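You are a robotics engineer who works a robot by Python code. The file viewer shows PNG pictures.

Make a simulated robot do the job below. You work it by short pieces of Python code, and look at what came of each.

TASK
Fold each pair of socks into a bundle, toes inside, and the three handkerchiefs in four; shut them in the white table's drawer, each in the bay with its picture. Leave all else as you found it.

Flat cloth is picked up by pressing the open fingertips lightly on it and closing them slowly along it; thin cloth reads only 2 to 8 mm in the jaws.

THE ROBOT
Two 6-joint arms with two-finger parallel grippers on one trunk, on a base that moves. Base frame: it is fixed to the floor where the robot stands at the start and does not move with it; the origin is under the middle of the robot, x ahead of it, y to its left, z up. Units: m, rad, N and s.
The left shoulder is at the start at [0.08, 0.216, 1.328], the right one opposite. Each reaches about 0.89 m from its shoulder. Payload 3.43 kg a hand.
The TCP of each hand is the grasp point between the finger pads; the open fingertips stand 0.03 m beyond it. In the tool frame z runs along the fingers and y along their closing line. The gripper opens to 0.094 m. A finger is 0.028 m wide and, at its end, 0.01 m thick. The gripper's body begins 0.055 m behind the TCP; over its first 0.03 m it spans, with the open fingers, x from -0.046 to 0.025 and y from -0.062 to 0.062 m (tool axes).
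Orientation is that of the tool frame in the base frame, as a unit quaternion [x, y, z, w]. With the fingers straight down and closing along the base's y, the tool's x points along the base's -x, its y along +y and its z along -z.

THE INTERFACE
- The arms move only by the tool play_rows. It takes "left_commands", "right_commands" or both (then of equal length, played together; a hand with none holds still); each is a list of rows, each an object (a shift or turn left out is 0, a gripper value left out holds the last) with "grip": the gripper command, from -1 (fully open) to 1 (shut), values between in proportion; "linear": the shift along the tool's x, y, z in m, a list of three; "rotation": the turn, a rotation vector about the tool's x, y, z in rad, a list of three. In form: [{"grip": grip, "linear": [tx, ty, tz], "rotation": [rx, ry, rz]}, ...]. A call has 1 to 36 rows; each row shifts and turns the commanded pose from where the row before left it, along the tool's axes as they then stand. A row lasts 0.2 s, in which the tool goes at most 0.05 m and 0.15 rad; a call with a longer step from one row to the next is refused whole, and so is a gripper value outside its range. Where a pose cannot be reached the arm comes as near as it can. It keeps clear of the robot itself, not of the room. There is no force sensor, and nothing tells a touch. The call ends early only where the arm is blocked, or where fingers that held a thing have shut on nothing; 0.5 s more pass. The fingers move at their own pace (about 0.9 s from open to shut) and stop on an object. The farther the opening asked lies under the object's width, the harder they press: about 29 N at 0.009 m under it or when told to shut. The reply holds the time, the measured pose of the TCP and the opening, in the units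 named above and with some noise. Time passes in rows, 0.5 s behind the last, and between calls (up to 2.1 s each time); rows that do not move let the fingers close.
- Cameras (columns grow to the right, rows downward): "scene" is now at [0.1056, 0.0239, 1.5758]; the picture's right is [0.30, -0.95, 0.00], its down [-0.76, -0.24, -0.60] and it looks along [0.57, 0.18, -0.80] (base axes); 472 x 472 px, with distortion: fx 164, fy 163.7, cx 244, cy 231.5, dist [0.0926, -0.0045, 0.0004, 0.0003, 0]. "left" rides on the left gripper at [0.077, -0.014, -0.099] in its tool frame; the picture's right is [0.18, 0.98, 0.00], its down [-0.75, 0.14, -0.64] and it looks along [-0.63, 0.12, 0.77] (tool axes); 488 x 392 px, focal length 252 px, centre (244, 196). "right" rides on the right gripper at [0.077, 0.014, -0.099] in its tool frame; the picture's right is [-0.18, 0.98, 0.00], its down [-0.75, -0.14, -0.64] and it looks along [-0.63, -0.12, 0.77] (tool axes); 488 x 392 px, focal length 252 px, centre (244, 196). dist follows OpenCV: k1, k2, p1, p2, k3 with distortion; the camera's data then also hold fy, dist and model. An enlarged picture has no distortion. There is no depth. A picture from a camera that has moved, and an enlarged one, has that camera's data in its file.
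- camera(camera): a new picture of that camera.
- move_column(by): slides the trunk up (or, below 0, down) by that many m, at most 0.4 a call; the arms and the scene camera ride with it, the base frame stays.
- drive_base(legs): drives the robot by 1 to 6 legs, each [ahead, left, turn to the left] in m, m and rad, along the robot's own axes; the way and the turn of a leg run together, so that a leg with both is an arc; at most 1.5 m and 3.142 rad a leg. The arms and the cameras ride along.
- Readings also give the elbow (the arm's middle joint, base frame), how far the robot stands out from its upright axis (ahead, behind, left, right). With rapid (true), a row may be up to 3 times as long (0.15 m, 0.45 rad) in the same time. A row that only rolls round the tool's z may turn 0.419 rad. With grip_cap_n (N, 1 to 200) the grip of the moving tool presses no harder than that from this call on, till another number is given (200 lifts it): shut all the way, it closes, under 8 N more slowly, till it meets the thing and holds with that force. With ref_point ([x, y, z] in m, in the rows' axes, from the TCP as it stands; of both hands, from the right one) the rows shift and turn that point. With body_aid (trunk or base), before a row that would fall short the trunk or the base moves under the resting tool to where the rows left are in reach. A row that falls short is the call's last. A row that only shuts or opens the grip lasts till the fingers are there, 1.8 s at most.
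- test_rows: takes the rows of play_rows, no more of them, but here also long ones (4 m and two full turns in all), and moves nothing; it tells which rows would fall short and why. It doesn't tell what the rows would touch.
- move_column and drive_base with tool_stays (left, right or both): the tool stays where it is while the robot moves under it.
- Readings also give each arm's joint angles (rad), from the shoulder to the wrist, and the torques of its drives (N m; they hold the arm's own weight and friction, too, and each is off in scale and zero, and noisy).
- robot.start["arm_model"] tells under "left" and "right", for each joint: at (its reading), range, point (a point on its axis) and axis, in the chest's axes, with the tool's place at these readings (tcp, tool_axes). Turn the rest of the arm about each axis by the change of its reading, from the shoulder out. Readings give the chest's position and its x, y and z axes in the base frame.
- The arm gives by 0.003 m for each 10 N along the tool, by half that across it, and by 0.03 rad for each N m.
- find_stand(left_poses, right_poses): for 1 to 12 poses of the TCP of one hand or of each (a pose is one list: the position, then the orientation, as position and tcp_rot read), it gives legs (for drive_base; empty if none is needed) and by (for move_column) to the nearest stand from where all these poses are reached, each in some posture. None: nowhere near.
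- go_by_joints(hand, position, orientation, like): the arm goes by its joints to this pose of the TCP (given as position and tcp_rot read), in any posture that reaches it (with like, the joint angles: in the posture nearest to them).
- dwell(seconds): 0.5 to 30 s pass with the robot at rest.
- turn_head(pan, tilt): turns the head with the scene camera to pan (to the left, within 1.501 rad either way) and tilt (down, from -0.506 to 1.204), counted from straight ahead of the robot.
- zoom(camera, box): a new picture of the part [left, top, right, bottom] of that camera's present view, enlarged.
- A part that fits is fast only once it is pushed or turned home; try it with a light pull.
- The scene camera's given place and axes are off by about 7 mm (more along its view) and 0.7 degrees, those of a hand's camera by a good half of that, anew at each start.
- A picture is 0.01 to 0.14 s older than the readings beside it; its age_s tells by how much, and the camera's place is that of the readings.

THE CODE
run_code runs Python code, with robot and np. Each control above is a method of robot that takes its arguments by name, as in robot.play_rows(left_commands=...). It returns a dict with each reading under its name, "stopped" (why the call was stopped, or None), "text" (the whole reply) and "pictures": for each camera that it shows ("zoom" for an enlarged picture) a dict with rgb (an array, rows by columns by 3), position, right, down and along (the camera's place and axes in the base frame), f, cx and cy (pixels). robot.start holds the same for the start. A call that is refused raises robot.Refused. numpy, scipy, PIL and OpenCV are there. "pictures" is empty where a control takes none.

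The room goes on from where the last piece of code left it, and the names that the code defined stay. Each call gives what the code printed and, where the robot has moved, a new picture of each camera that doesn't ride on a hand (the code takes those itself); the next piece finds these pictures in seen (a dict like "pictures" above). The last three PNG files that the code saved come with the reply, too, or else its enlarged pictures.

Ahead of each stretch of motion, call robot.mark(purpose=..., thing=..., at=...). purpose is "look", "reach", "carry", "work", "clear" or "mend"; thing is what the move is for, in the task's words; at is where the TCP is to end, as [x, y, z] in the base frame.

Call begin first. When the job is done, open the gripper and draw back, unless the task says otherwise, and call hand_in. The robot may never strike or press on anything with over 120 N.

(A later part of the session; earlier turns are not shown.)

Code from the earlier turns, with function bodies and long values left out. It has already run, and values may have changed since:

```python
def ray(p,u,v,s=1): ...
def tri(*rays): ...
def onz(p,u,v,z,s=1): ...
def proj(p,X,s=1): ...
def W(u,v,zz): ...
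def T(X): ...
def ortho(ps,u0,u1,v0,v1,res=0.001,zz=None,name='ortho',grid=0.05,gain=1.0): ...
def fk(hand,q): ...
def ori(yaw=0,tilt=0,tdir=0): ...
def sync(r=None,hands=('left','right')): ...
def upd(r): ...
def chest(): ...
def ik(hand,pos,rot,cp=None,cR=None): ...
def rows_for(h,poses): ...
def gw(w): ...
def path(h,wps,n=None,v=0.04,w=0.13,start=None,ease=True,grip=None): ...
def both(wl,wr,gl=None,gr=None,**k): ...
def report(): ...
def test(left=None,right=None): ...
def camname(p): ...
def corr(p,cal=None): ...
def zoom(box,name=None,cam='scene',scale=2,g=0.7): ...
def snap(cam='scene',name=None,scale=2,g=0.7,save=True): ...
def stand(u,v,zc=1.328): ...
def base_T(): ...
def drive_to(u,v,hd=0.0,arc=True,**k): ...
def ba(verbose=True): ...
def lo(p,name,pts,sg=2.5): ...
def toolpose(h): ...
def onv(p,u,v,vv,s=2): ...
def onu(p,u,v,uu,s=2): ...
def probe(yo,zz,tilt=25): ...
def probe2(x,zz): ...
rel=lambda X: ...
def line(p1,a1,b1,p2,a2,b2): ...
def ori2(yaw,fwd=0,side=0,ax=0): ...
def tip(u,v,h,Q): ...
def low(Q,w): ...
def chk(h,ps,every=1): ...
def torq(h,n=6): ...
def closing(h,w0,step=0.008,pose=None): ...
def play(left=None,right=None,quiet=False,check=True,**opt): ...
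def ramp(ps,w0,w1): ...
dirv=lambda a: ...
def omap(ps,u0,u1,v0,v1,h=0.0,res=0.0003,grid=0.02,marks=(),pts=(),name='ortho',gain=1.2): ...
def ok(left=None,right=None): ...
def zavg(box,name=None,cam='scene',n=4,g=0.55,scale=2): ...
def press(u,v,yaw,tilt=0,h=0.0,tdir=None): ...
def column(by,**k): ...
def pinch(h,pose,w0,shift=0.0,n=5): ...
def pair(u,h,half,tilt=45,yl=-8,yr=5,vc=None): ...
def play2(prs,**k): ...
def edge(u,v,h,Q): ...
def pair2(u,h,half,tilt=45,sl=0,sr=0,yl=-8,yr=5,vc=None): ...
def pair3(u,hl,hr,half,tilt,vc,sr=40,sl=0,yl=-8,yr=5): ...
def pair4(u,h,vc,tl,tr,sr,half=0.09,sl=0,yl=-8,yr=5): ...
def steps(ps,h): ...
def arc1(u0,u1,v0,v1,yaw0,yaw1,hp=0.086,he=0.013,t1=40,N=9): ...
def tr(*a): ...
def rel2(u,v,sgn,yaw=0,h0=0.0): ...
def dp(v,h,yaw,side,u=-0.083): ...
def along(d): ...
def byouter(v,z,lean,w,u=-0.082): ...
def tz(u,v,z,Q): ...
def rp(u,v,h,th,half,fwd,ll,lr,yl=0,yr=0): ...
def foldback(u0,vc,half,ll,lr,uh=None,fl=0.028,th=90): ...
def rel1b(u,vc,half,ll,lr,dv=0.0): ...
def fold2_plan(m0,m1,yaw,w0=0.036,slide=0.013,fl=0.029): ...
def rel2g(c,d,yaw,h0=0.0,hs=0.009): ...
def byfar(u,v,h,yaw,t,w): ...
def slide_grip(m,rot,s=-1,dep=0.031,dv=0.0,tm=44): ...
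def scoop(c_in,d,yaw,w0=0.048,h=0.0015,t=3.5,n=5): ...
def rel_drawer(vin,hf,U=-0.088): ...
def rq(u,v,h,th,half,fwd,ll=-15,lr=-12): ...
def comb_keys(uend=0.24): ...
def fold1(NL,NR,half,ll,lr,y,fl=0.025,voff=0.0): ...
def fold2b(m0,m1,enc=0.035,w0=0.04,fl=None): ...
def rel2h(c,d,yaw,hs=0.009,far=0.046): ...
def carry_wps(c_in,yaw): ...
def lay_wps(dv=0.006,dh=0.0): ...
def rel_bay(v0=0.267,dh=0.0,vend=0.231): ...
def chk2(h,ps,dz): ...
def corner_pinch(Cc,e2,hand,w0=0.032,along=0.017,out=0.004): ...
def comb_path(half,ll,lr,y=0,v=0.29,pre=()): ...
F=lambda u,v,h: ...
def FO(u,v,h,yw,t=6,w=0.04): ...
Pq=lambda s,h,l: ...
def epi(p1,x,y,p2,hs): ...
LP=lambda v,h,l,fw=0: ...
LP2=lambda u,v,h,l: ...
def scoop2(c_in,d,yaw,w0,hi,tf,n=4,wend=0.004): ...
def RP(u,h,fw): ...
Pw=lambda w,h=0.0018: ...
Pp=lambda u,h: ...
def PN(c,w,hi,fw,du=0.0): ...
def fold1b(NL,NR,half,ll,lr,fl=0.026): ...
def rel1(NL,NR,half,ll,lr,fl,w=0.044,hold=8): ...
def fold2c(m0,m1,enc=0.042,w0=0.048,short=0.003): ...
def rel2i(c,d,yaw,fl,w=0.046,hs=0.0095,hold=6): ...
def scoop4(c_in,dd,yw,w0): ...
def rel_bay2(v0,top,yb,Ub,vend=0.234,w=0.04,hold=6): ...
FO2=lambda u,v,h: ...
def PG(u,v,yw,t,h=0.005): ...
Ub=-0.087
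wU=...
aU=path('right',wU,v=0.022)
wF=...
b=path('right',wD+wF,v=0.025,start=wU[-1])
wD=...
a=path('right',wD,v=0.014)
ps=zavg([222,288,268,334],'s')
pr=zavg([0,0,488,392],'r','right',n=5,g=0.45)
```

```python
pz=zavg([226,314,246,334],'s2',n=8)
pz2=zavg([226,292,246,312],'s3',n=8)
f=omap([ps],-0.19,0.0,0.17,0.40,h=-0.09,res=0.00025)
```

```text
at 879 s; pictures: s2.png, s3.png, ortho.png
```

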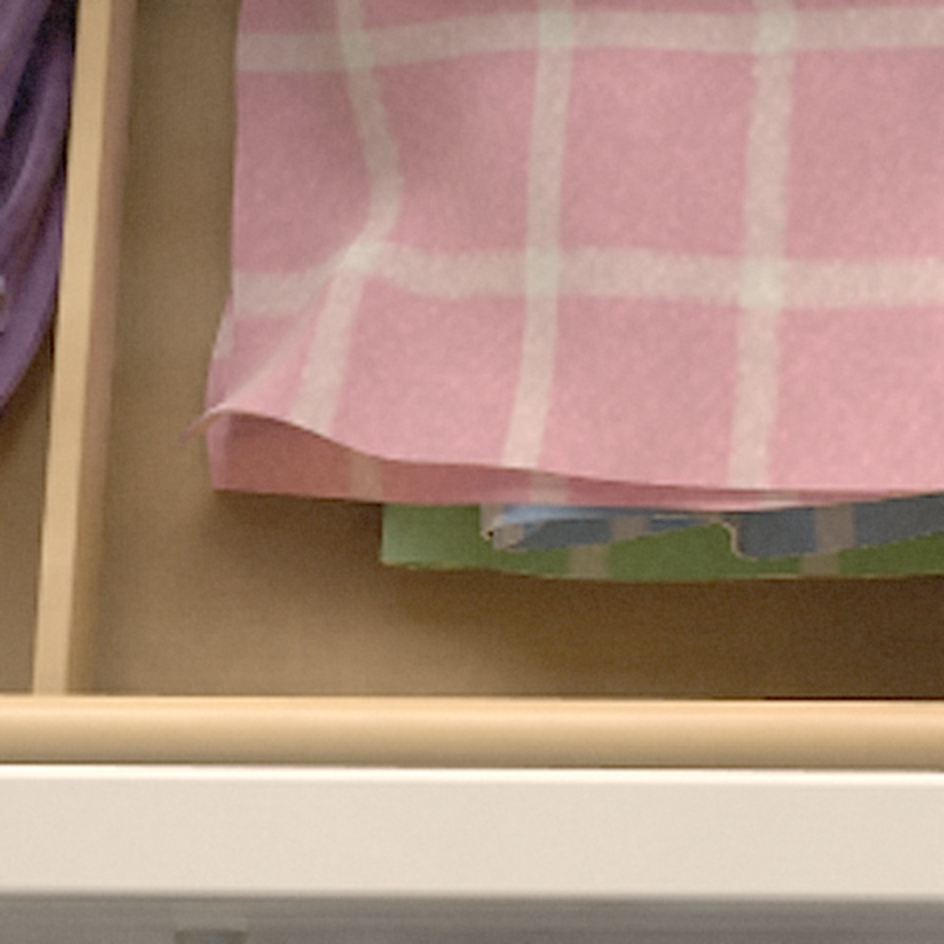

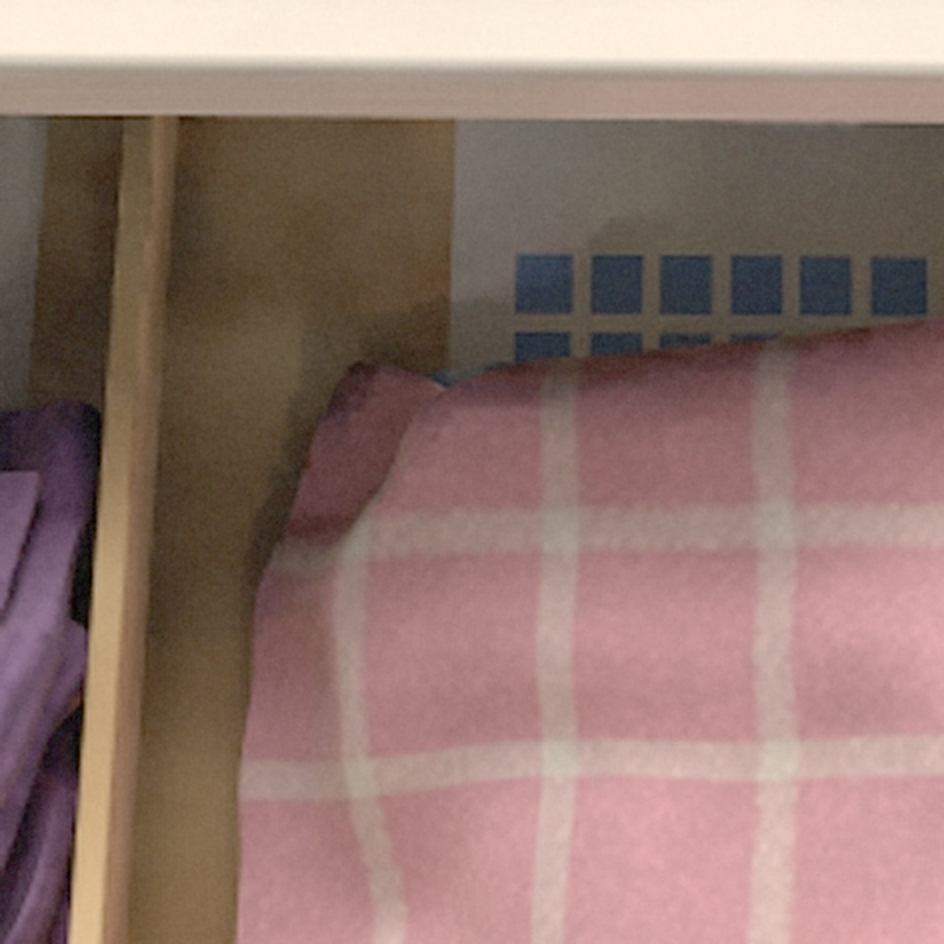

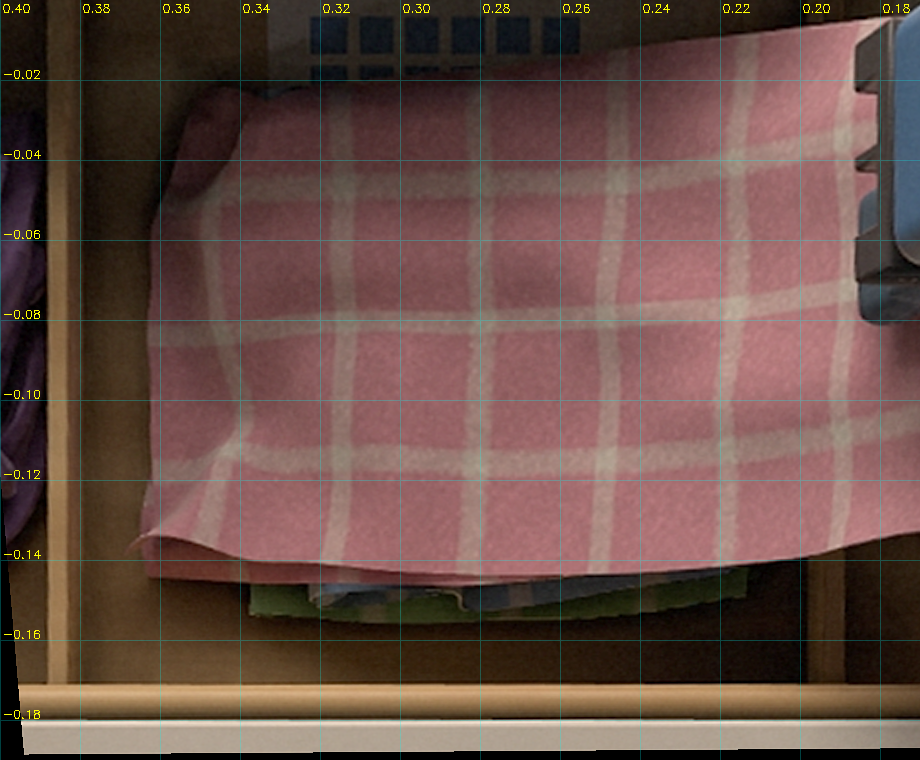

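```python
prz=zavg([210,0,430,170],'r2','right',n=6,g=0.6)
S={'n1':(228,603),'n2':(333,612),'n3':(461,620),'n4':(585,614),'n5':(705,602),'m1':(224,479),'m2':(338,470),'m3':(466,470),'m4':(584,465),'m5':(707,458),'f1':(217,340),'f2':(340,336),'f3':(466,333),'f4':(591,329)}
Rr={'n1':(738,66),'n2':(723,71),'n3':(658,85),'n4':(602,101),'n5':(548,131),'m1':(757,128),'m2':(714,148),'m3':(652,175),'m4':(607,199),'m5':(554,230),'f1':(753,212),'f2':(710,226),'f3':(655,246),'f4':(599,272)}
for k in S: print(k,tr((ps,*S[k]),(pr,*Rr[k])))
```

```text
n1 (array([-0.11 ,  0.342,  0.655]), 0.0003)
n2 (array([-0.117,  0.314,  0.685]), 0.0005)
n3 (array([-0.119,  0.281,  0.692]), 0.0006)
n4 (array([-0.121,  0.25 ,  0.708]), 0.0005)
n5 (array([-0.122,  0.222,  0.729]), 0.0003)
m1 (array([-0.084,  0.344,  0.672]), 0.0008)
m2 (array([-0.085,  0.314,  0.684]), 0.0011)
m3 (array([-0.084,  0.28 ,  0.691]), 0.0003)
m4 (array([-0.087,  0.25 ,  0.71 ]), 0.0001)
m5 (array([-0.089,  0.22 ,  0.731]), 0.0001)
f1 (array([-0.048,  0.346,  0.676]), 0.0025)
f2 (array([-0.051,  0.313,  0.688]), 0.0005)
f3 (array([-0.052,  0.28 ,  0.695]), 0.0001)
f4 (array([-0.053,  0.248,  0.705]), 0.0001)
at 879 s; pictures: r2.png
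```

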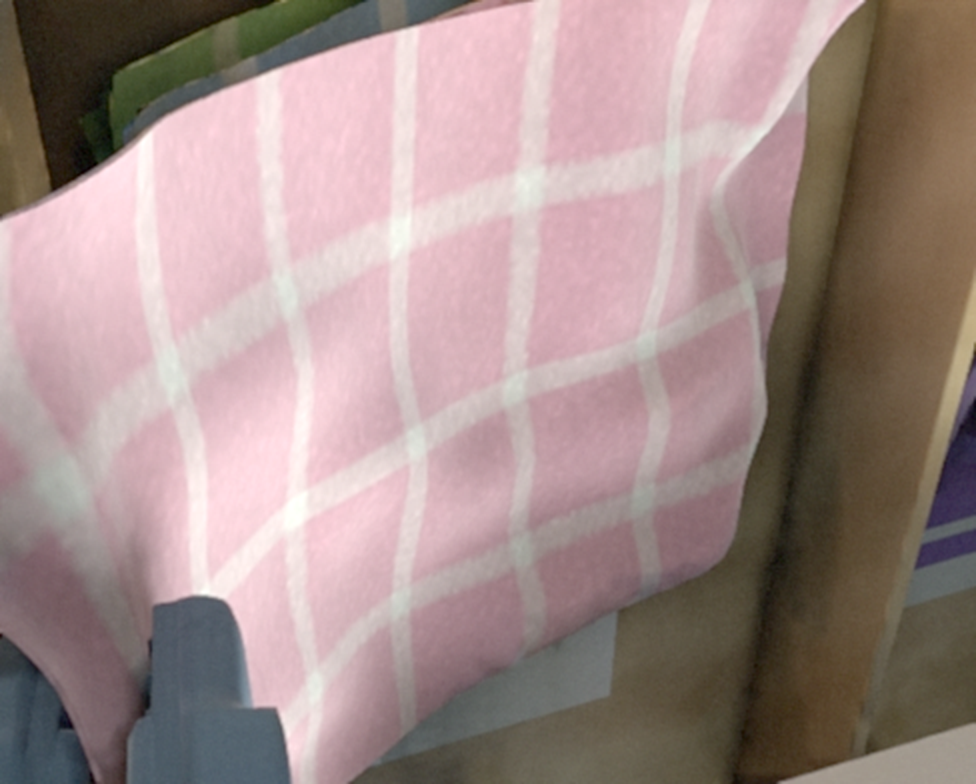

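```python
w=[dp(0.215,0.022,0,12,Ub),dp(0.27,0.05,0,9,Ub),dp(0.325,0.066,0,6,Ub)]
a=path('right',w,v=0.02); print(len(a),ok(None,a))
robot.mark(purpose='mend',thing='pink handkerchief',at=list(w[-1][0]))
play(right=a)
ps=zavg([218,288,268,338],'s')
pr=zavg([0,0,488,392],'r','right',n=5,g=0.45)
prz=zavg([60,10,320,220],'r2','right',n=6,g=0.6)
```

```text
9 (True, 'every row is in reach')
left T [0.053  0.5801 0.9697] err mm [0.3 0.1 0.6] rot 0.009 w 0.044 q [0.215, -0.035, 0.0, 2.121, 0.049, -1.843, 0.681] tq [-0.75, 7.71, -0.09, 6.36, 0.05, 0.24, 0.04]
right T [-0.0856  0.3198  0.8546] err mm [ 1.4 -2.   0.8] rot 0.006 w 0.009 q [-0.784, -0.126, 0.0, 1.857, 0.068, -1.655, 0.798] tq [-0.72, 4.36, -0.17, 5.59, 0.22, 0.3, 0.05]
t 881.1 chest [-0.3869  0.2938  1.4084] hd 0.004 stopped None
at 882 s; pictures: scene, s.png, r.png, r2.png
```

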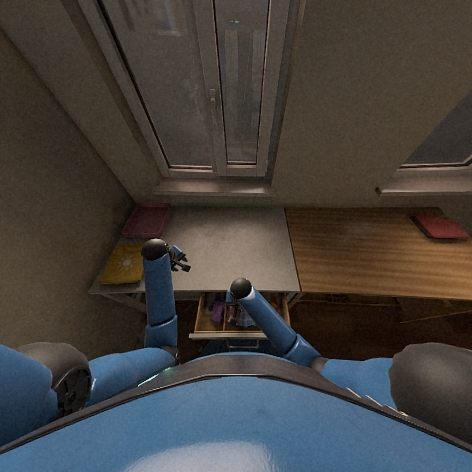

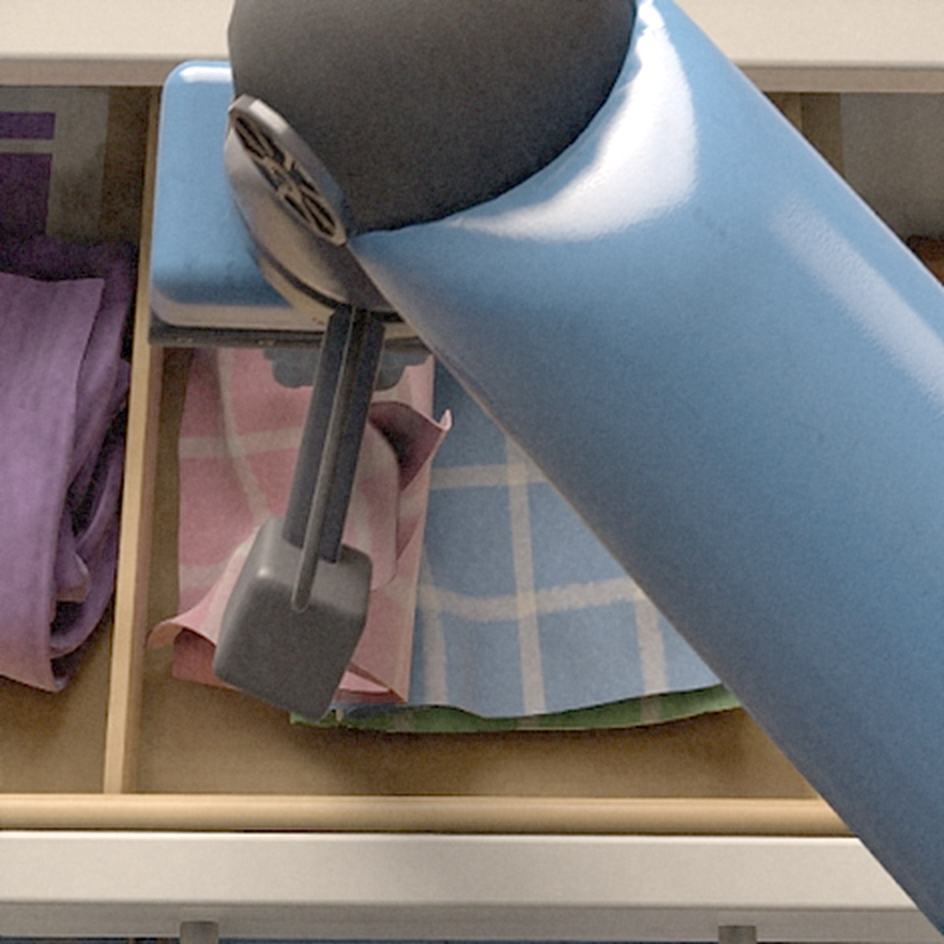

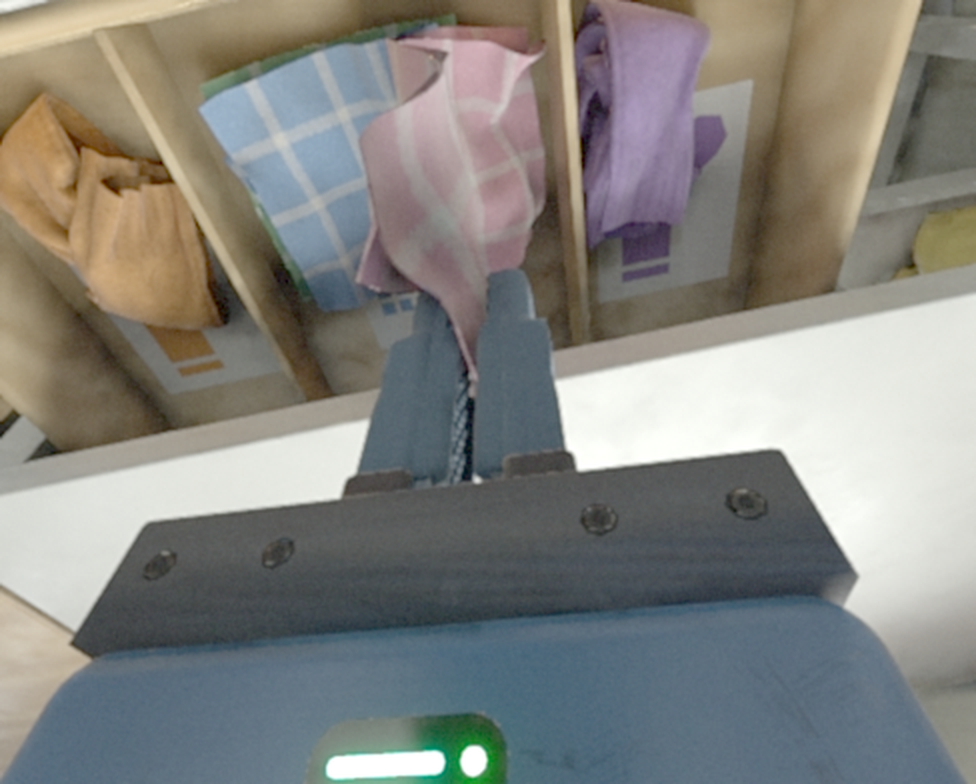

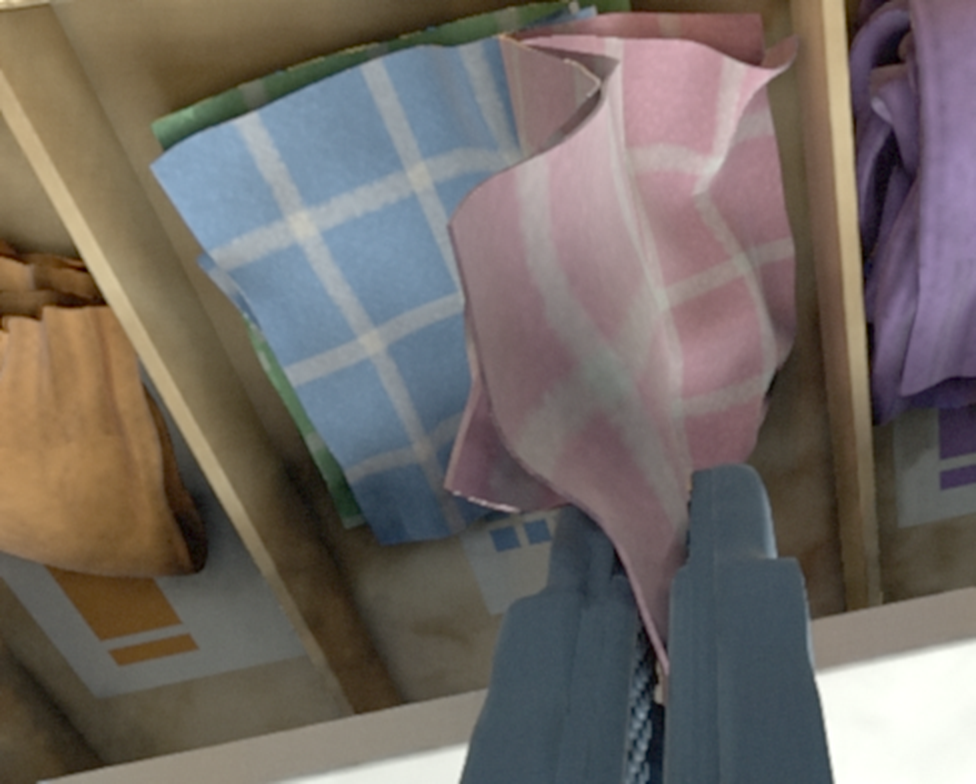

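```python
w=[dp(0.328,0.09,0,8,Ub),dp(0.322,0.108,0,10,Ub),dp(0.305,0.108,0,12,Ub)]
a=path('right',w,v=0.015); print(len(a),ok(None,a))
robot.mark(purpose='mend',thing='pink handkerchief',at=list(w[-1][0]))
play(right=a)
ps=zavg([220,292,264,336],'s')
pr=zavg([0,0,488,392],'r','right',n=5,g=0.45)
prz=zavg([110,10,310,170],'r2','right',n=6,g=0.6)
```

```text
6 (True, 'every row is in reach')
left T [0.0529 0.58   0.9697] err mm [ 0.1 -0.   0.6] rot 0.009 w 0.044 q [0.215, -0.035, 0.0, 2.121, 0.049, -1.843, 0.681] tq [-0.9, 7.56, -0.04, 6.4, -0.01, 0.24, 0.07]
right T [-0.0857  0.2967  0.8961] err mm [ 1.3 -2.   0.8] rot 0.008 w 0.009 q [-0.672, -0.192, 0.0, 2.04, 0.159, -1.717, 0.709] tq [-0.7, 3.85, -0.23, 5.63, 0.12, 0.22, 0.1]
t 883.2 chest [-0.3871  0.2937  1.4084] hd 0.004 stopped None
at 884 s; pictures: scene, s.png, r.png, r2.png
```

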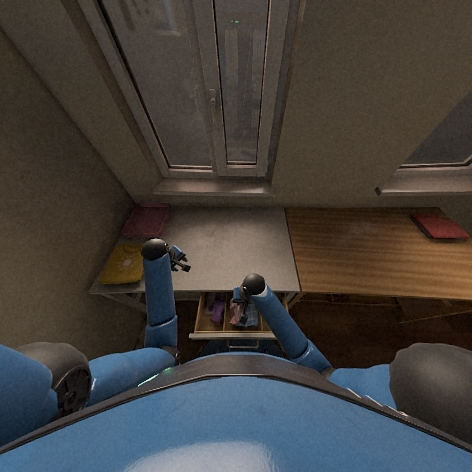

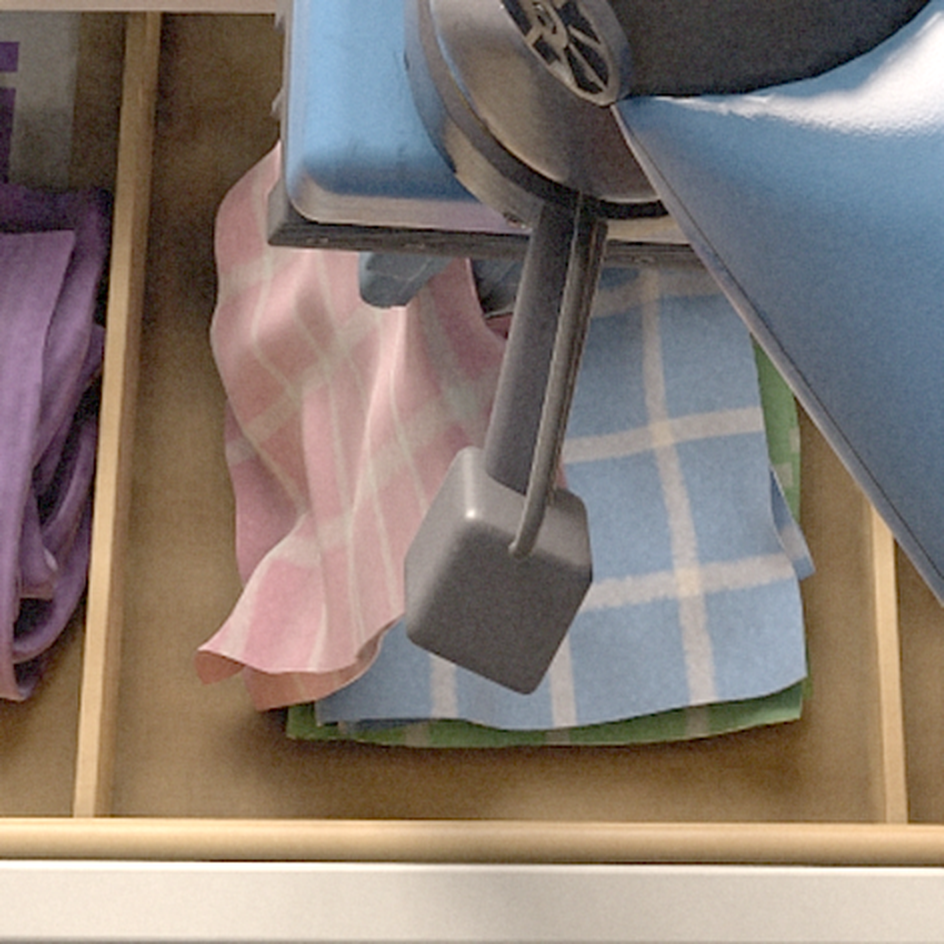

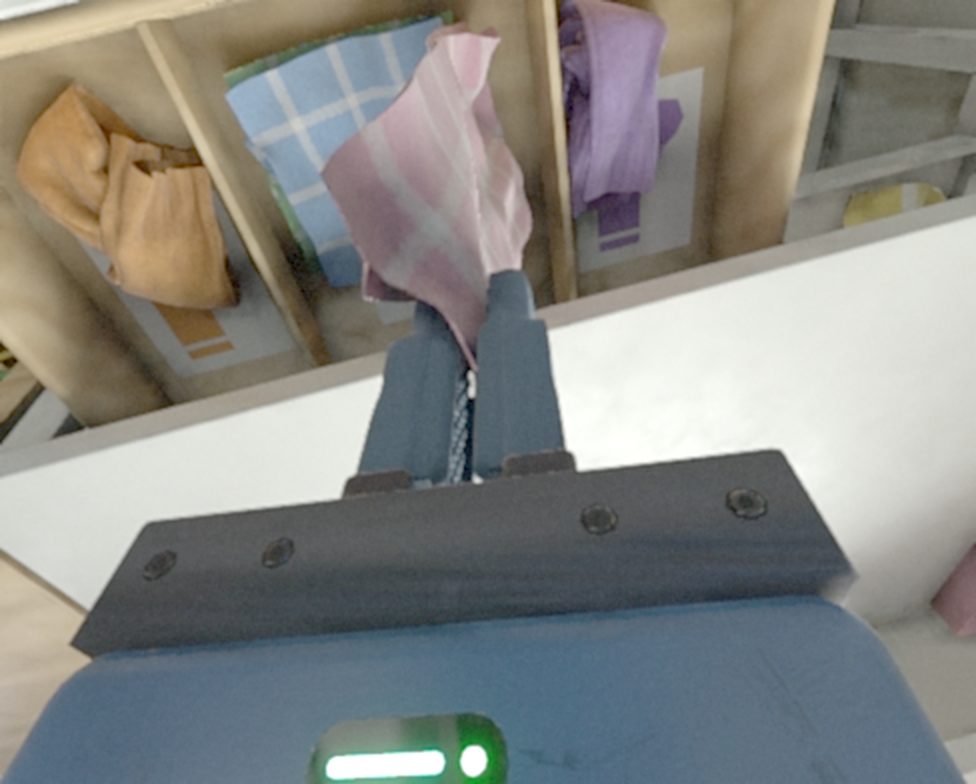

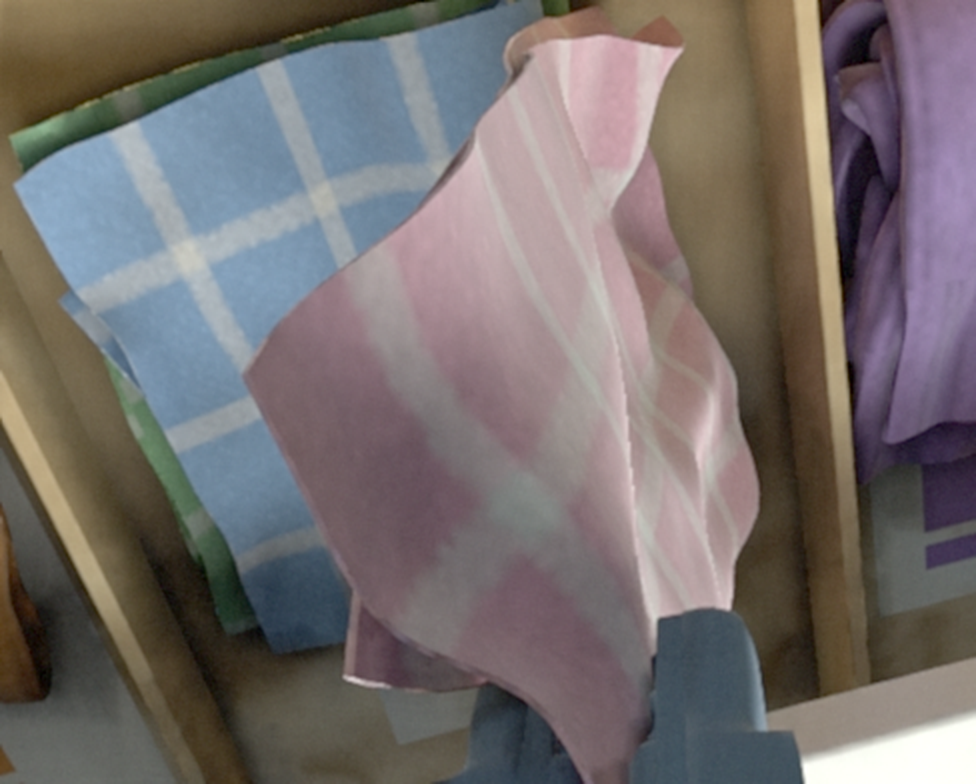

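```python
w=[dp(0.295,0.112,0,13,Ub),dp(0.272,0.088,0,14,Ub),dp(0.240,0.052,0,14,Ub),dp(0.215,0.02,0,13,Ub),dp(0.198,-0.004,0,10,Ub)]
a=path('right',w,v=0.016); print(len(a),ok(None,a))
robot.mark(purpose='work',thing='pink handkerchief',at=list(w[-1][0]))
play(right=a)
pr=zavg([0,0,488,392],'r','right',n=5,g=0.45)
ps=zavg([222,288,268,334],'s')
f=omap([ps],-0.19,0.0,0.17,0.40,h=-0.09,res=0.00025)
```

```text
12 (True, 'every row is in reach')
left T [0.053  0.58   0.9697] err mm [0.3 0.  0.6] rot 0.009 w 0.044 q [0.215, -0.035, 0.0, 2.121, 0.049, -1.843, 0.681] tq [-0.87, 7.6, -0.07, 6.37, -0.01, 0.26, 0.05]
right T [-0.0855  0.1903  0.7841] err mm [ 1.5 -2.5  0.6] rot 0.001 w 0.009 q [-0.328, -0.321, 0.0, 1.798, 0.168, -1.421, 0.311] tq [-0.16, 1.79, -0.22, 5.67, 0.05, 0.1, 0.06]
t 886.3 chest [-0.3869  0.2937  1.4085] hd 0.004 stopped None
at 886 s; pictures: scene, r.png, s.png, ortho.png
```

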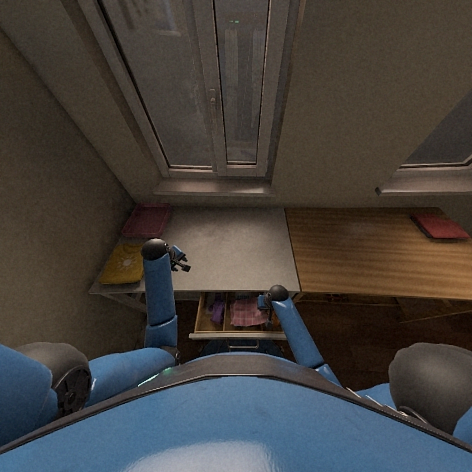

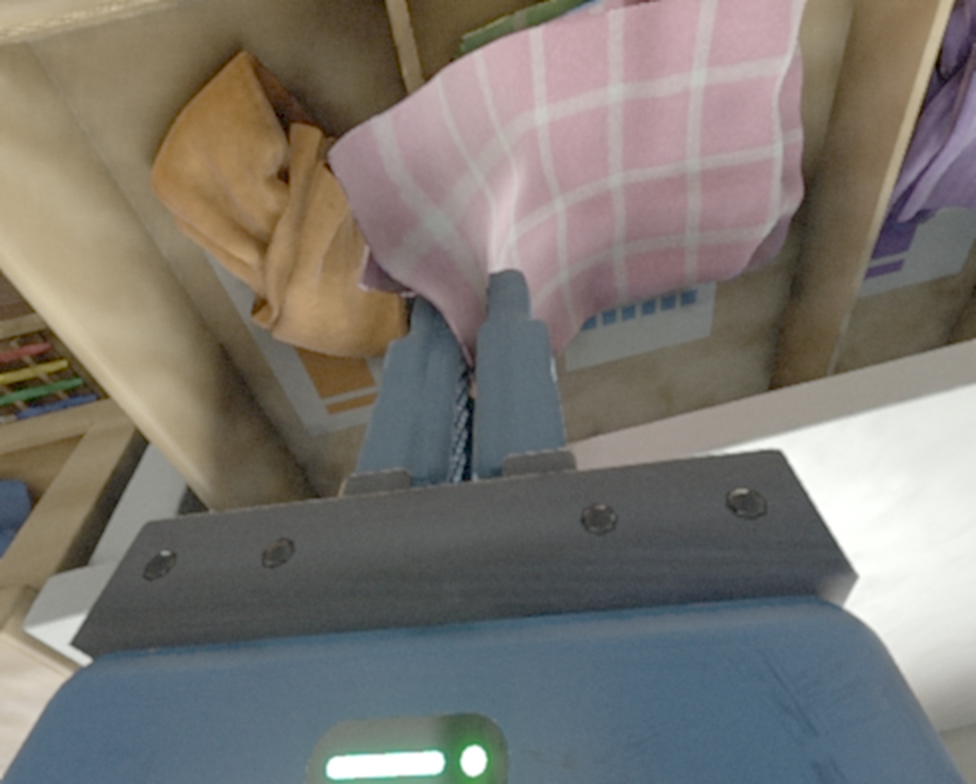

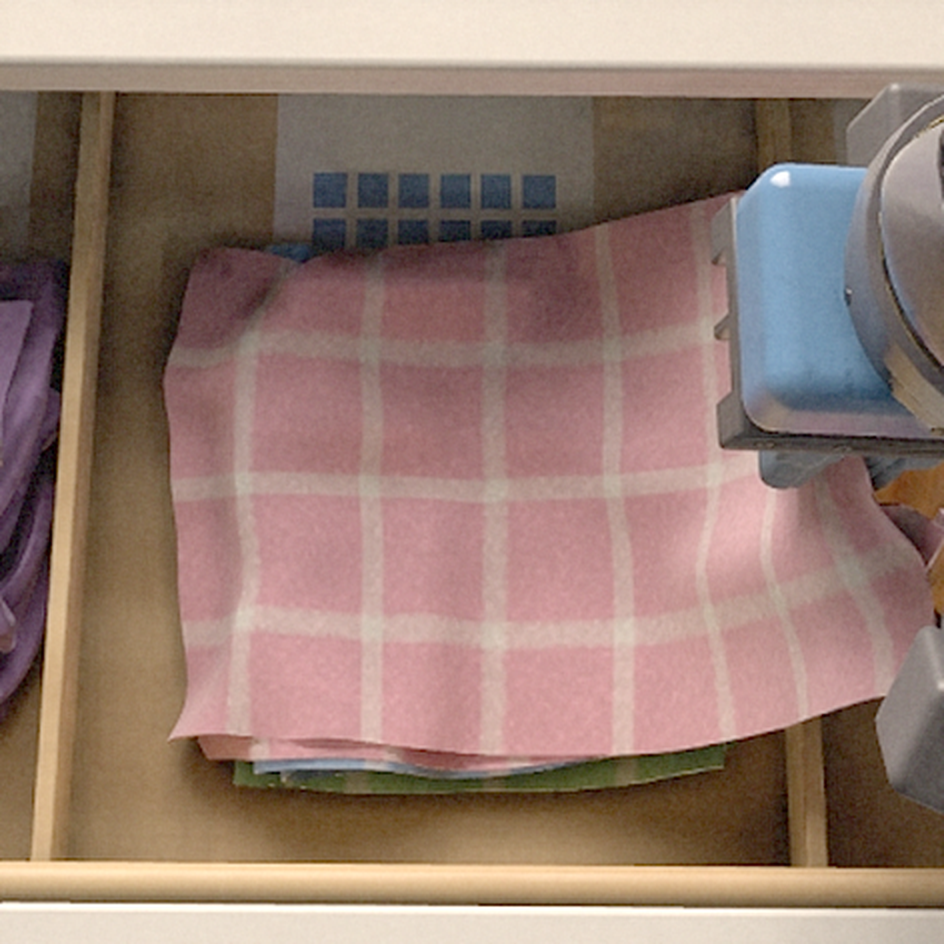

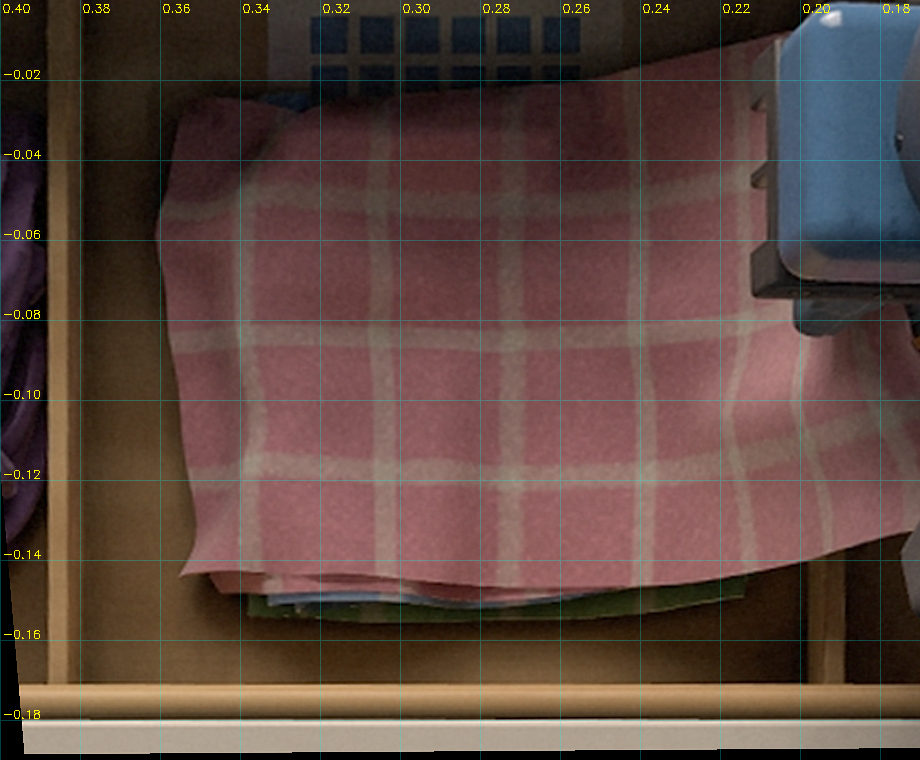

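```python
w=[dp(0.217,-0.016,0,4,Ub),dp(0.242,-0.018,0,-4,Ub),dp(0.267,-0.023,0,-12,Ub),dp(0.292,-0.04,0,-20,Ub),dp(0.308,-0.057,0,-25,Ub),dp(0.315,-0.069,0,-27,Ub)]
a=path('right',w,v=0.018); print(len(a),ok(None,a)); chk('right',a,20)
robot.mark(purpose='work',thing='pink handkerchief',at=list(w[-1][0]))
play(right=a)
ps=zavg([218,288,268,338],'s')
pr=zavg([0,0,488,392],'r','right',n=5,g=0.45)
f=omap([pr],-0.18,-0.02,0.19,0.39,h=-0.087,res=0.0002)
```

```text
10 (True, 'every row is in reach')
0 [-0.087  0.2    0.778] [-0.4  -0.31  1.77 -0.13 -1.41 -0.39] 0.489 el [-0.37  0.05  1.05]
9 [-0.087  0.329  0.716] [-1.    0.29  0.83  0.25 -1.52 -1.07] 0.653 el [-0.23  0.2   1.07]
left T [0.053  0.58   0.9697] err mm [0.3 0.  0.6] rot 0.009 w 0.044 q [0.215, -0.035, 0.0, 2.121, 0.049, -1.843, 0.681] tq [-0.66, 7.75, -0.08, 6.3, 0.07, 0.24, 0.05]
right T [-0.0856  0.3271  0.7161] err mm [ 1.4 -1.6  0.4] rot 0.009 w 0.0062 q [-0.997, 0.284, 0.0, 0.833, -0.255, -1.524, 1.066] tq [0.27, 9.68, -0.5, 4.01, -0.25, -0.46, -0.02]
t 888.8 chest [-0.3869  0.2938  1.4085] hd 0.004 stopped None
at 890 s; pictures: scene, s.png, r.png, ortho.png
```

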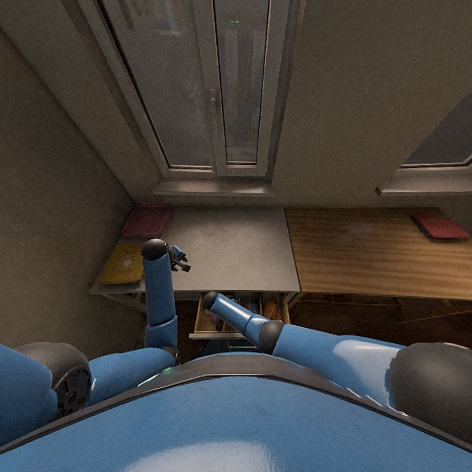

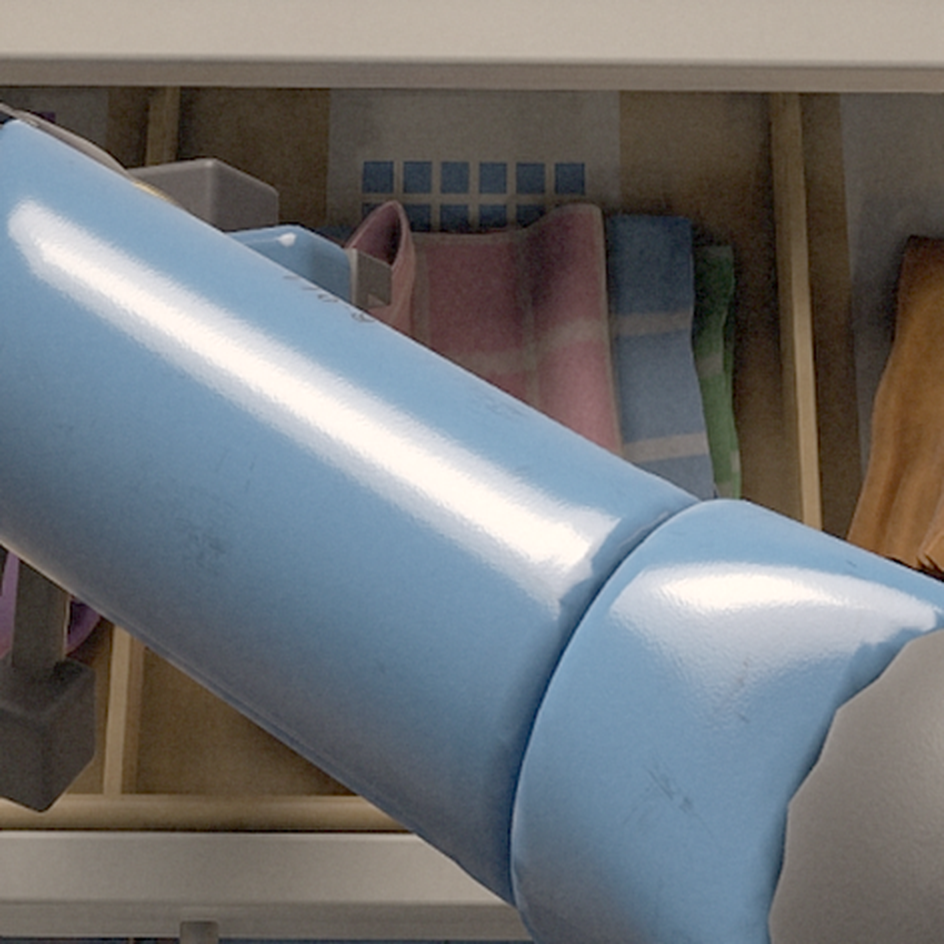

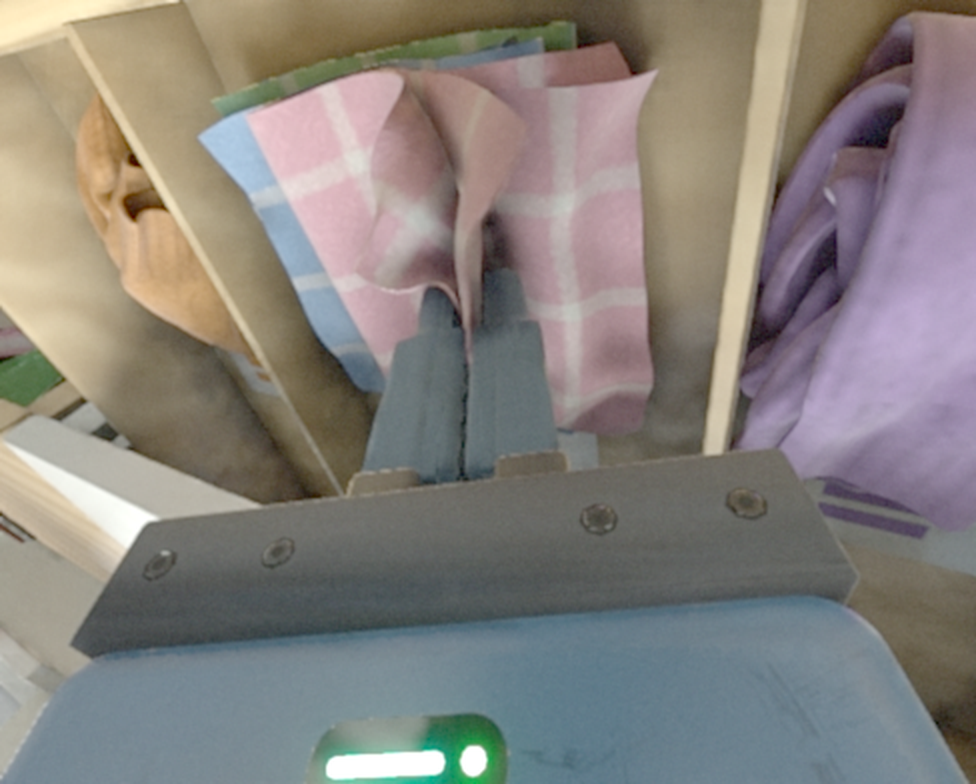

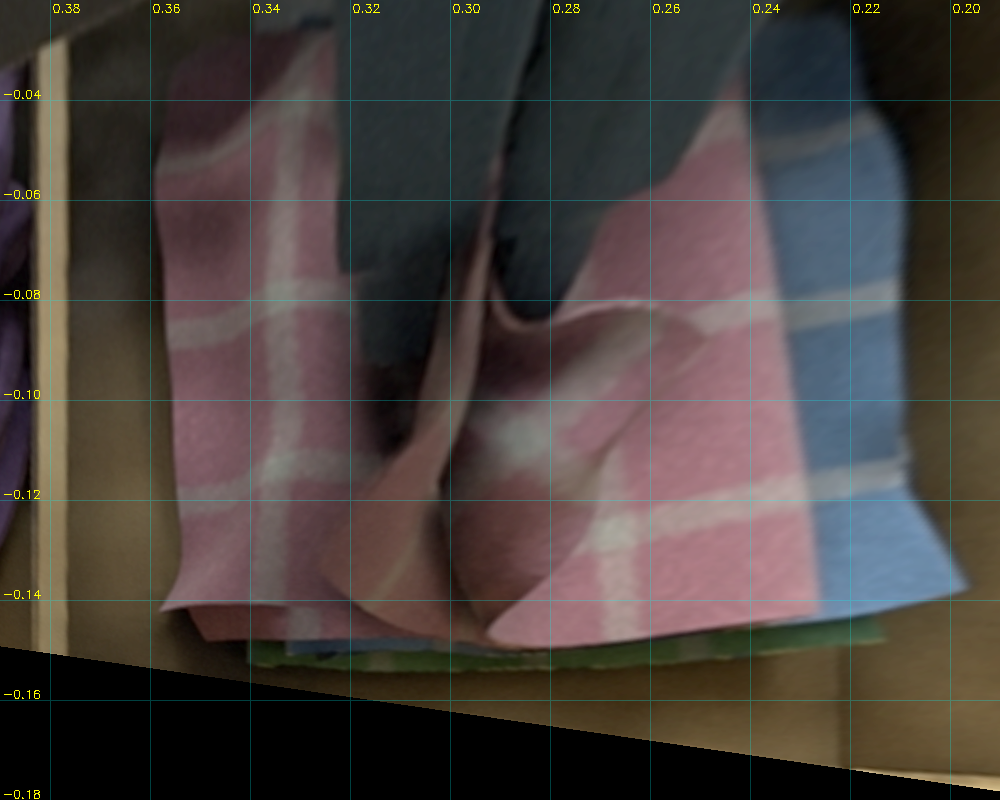

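```python
s=[(0.315,-0.066,-22,0.036),(0.314,-0.064,-15,None),(0.313,-0.067,-8,None),(0.316,-0.072,-3,None),(0.326,-0.075,0,None),(0.337,-0.075,2,None),(0.345,-0.076,3,None)]+[(0.345,-0.089,3,None)]*6+[(0.345,-0.072,3,None),(0.342,-0.04,5,None)]
a=[[*dp(v,h,0,l,Ub-0.004),None if ww is None else gw(ww)] for v,h,l,ww in s]
print(steps(a,'right'),ok(None,a))
robot.mark(purpose='work',thing='pink handkerchief',at=list(a[-1][0]))
play(right=a)
ps=zavg([218,288,268,338],'s')
pr=zavg([0,0,488,392],'r','right',n=5,g=0.45)
prz=zavg([110,0,330,180],'r2','right',n=6,g=0.6)
```

```text
(np.float64(0.032182125264560185), 0.12217304763960309) (True, 'every row is in reach')
left T [0.0526 0.5797 0.9699] err mm [-0.2 -0.3  0.8] rot 0.009 w 0.044 q [0.215, -0.035, 0.0, 2.121, 0.049, -1.843, 0.681] tq [-1.0, 7.66, -0.03, 6.58, -0.06, 0.22, 0.08]
right T [-0.0904  0.3365  0.7494] err mm [ 0.6 -2.9  1.5] rot 0.003 w 0.0362 q [-0.834, -0.054, 0.0, 1.454, 0.061, -1.335, 0.827] tq [0.19, 5.46, 0.01, 4.92, 0.09, 0.13, 0.0]
t 895.3 chest [-0.3874  0.2932  1.4084] hd 0.004 stopped None
at 895 s; pictures: scene, s.png, r.png, r2.png
```

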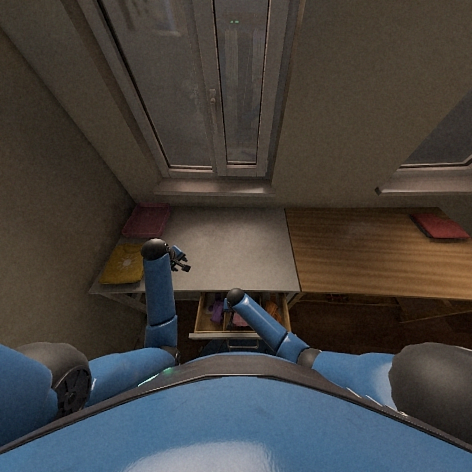

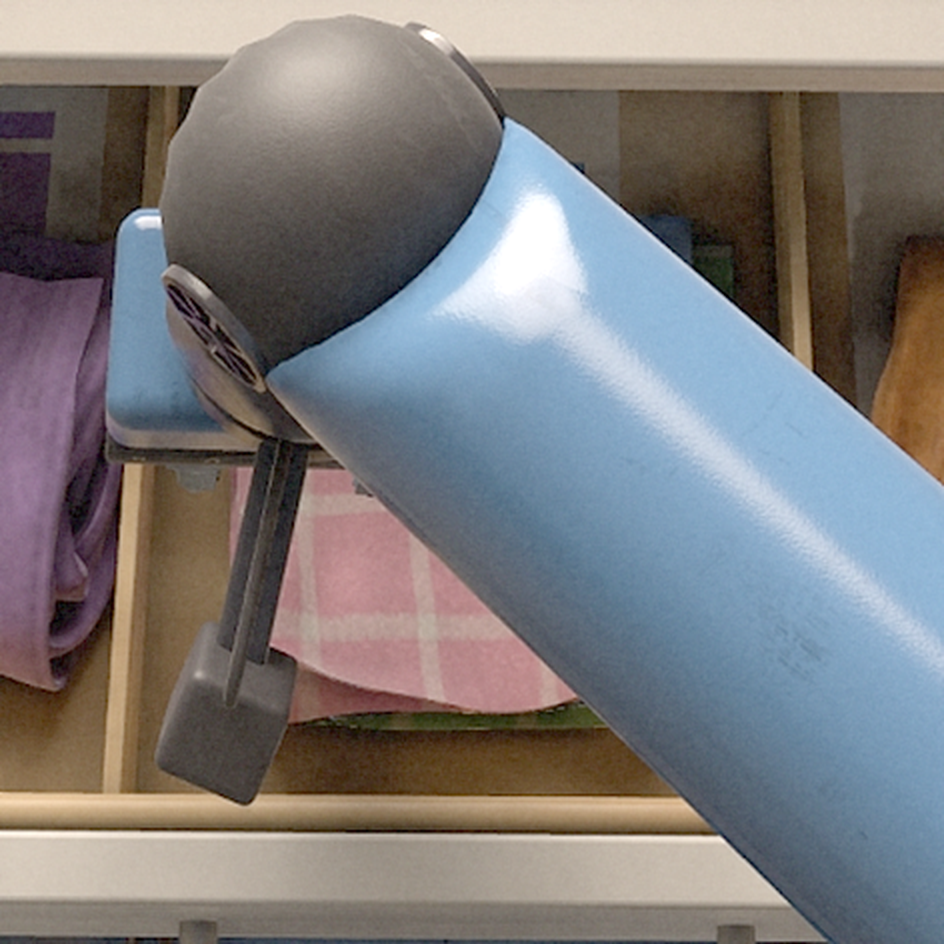

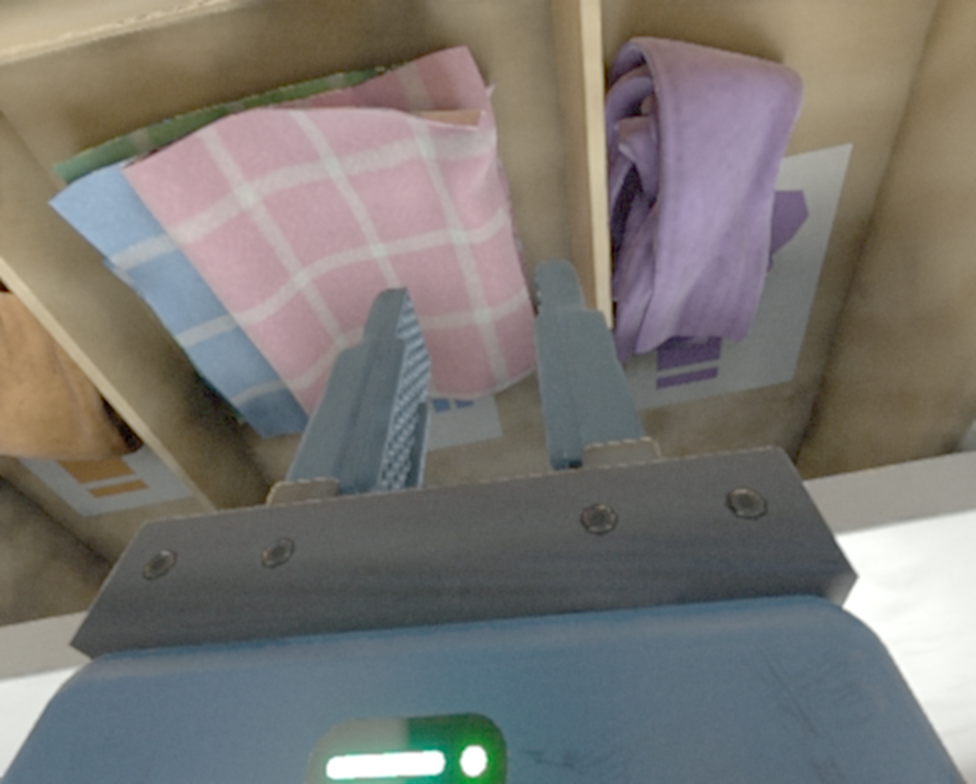

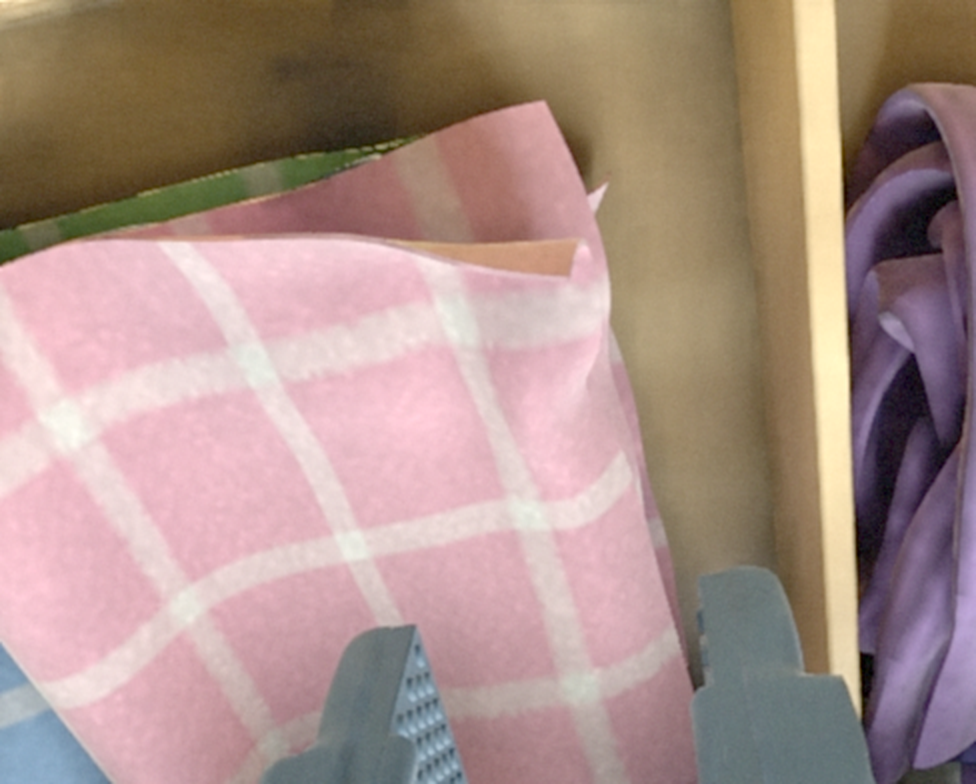

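```python
print(tr((prz,255,363),(ps,424,627)),tr((prz,457,322),(ps,316,628)),tr((prz,352,546),(ps,412,503)),tr((prz,527,515),(ps,308,503)),tr((prz,178,243),(ps,432,698)),tr((prz,432,262),(ps,320,670)))
for nm,(x,y) in dict(B=(570,275),base=(582,241),C=(545,102)).items():
    o,dv=ray(prz,x,y,2); print(nm,[T(o+dv*(z-o[2])/dv[2]).round(3) for z in (0.71,0.70,0.69,0.68,0.67)])
```

```text
(array([-0.131,  0.301,  0.676]), 0.0001) (array([-0.131,  0.332,  0.677]), 0.0007) (array([-0.099,  0.305,  0.671]), 0.0001) (array([-0.1  ,  0.335,  0.675]), 0.0004) (array([-0.149,  0.299,  0.682]), 0.0003) (array([-0.14 ,  0.33 ,  0.678]), 0.0016)
B [array([-0.14 ,  0.348,  0.71 ]), array([-0.138,  0.349,  0.7  ]), array([-0.136,  0.349,  0.69 ]), array([-0.134,  0.349,  0.68 ]), array([-0.132,  0.349,  0.67 ])]
base [array([-0.143,  0.35 ,  0.71 ]), array([-0.141,  0.351,  0.7  ]), array([-0.14 ,  0.351,  0.69 ]), array([-0.138,  0.352,  0.68 ]), array([-0.136,  0.352,  0.67 ])]
C [array([-0.157,  0.349,  0.71 ]), array([-0.156,  0.349,  0.7  ]), array([-0.155,  0.35 ,  0.69 ]), array([-0.154,  0.35 ,  0.68 ]), array([-0.153,  0.35 ,  0.67 ])]
at 895 s; pictures: none, as the robot has not moved
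```

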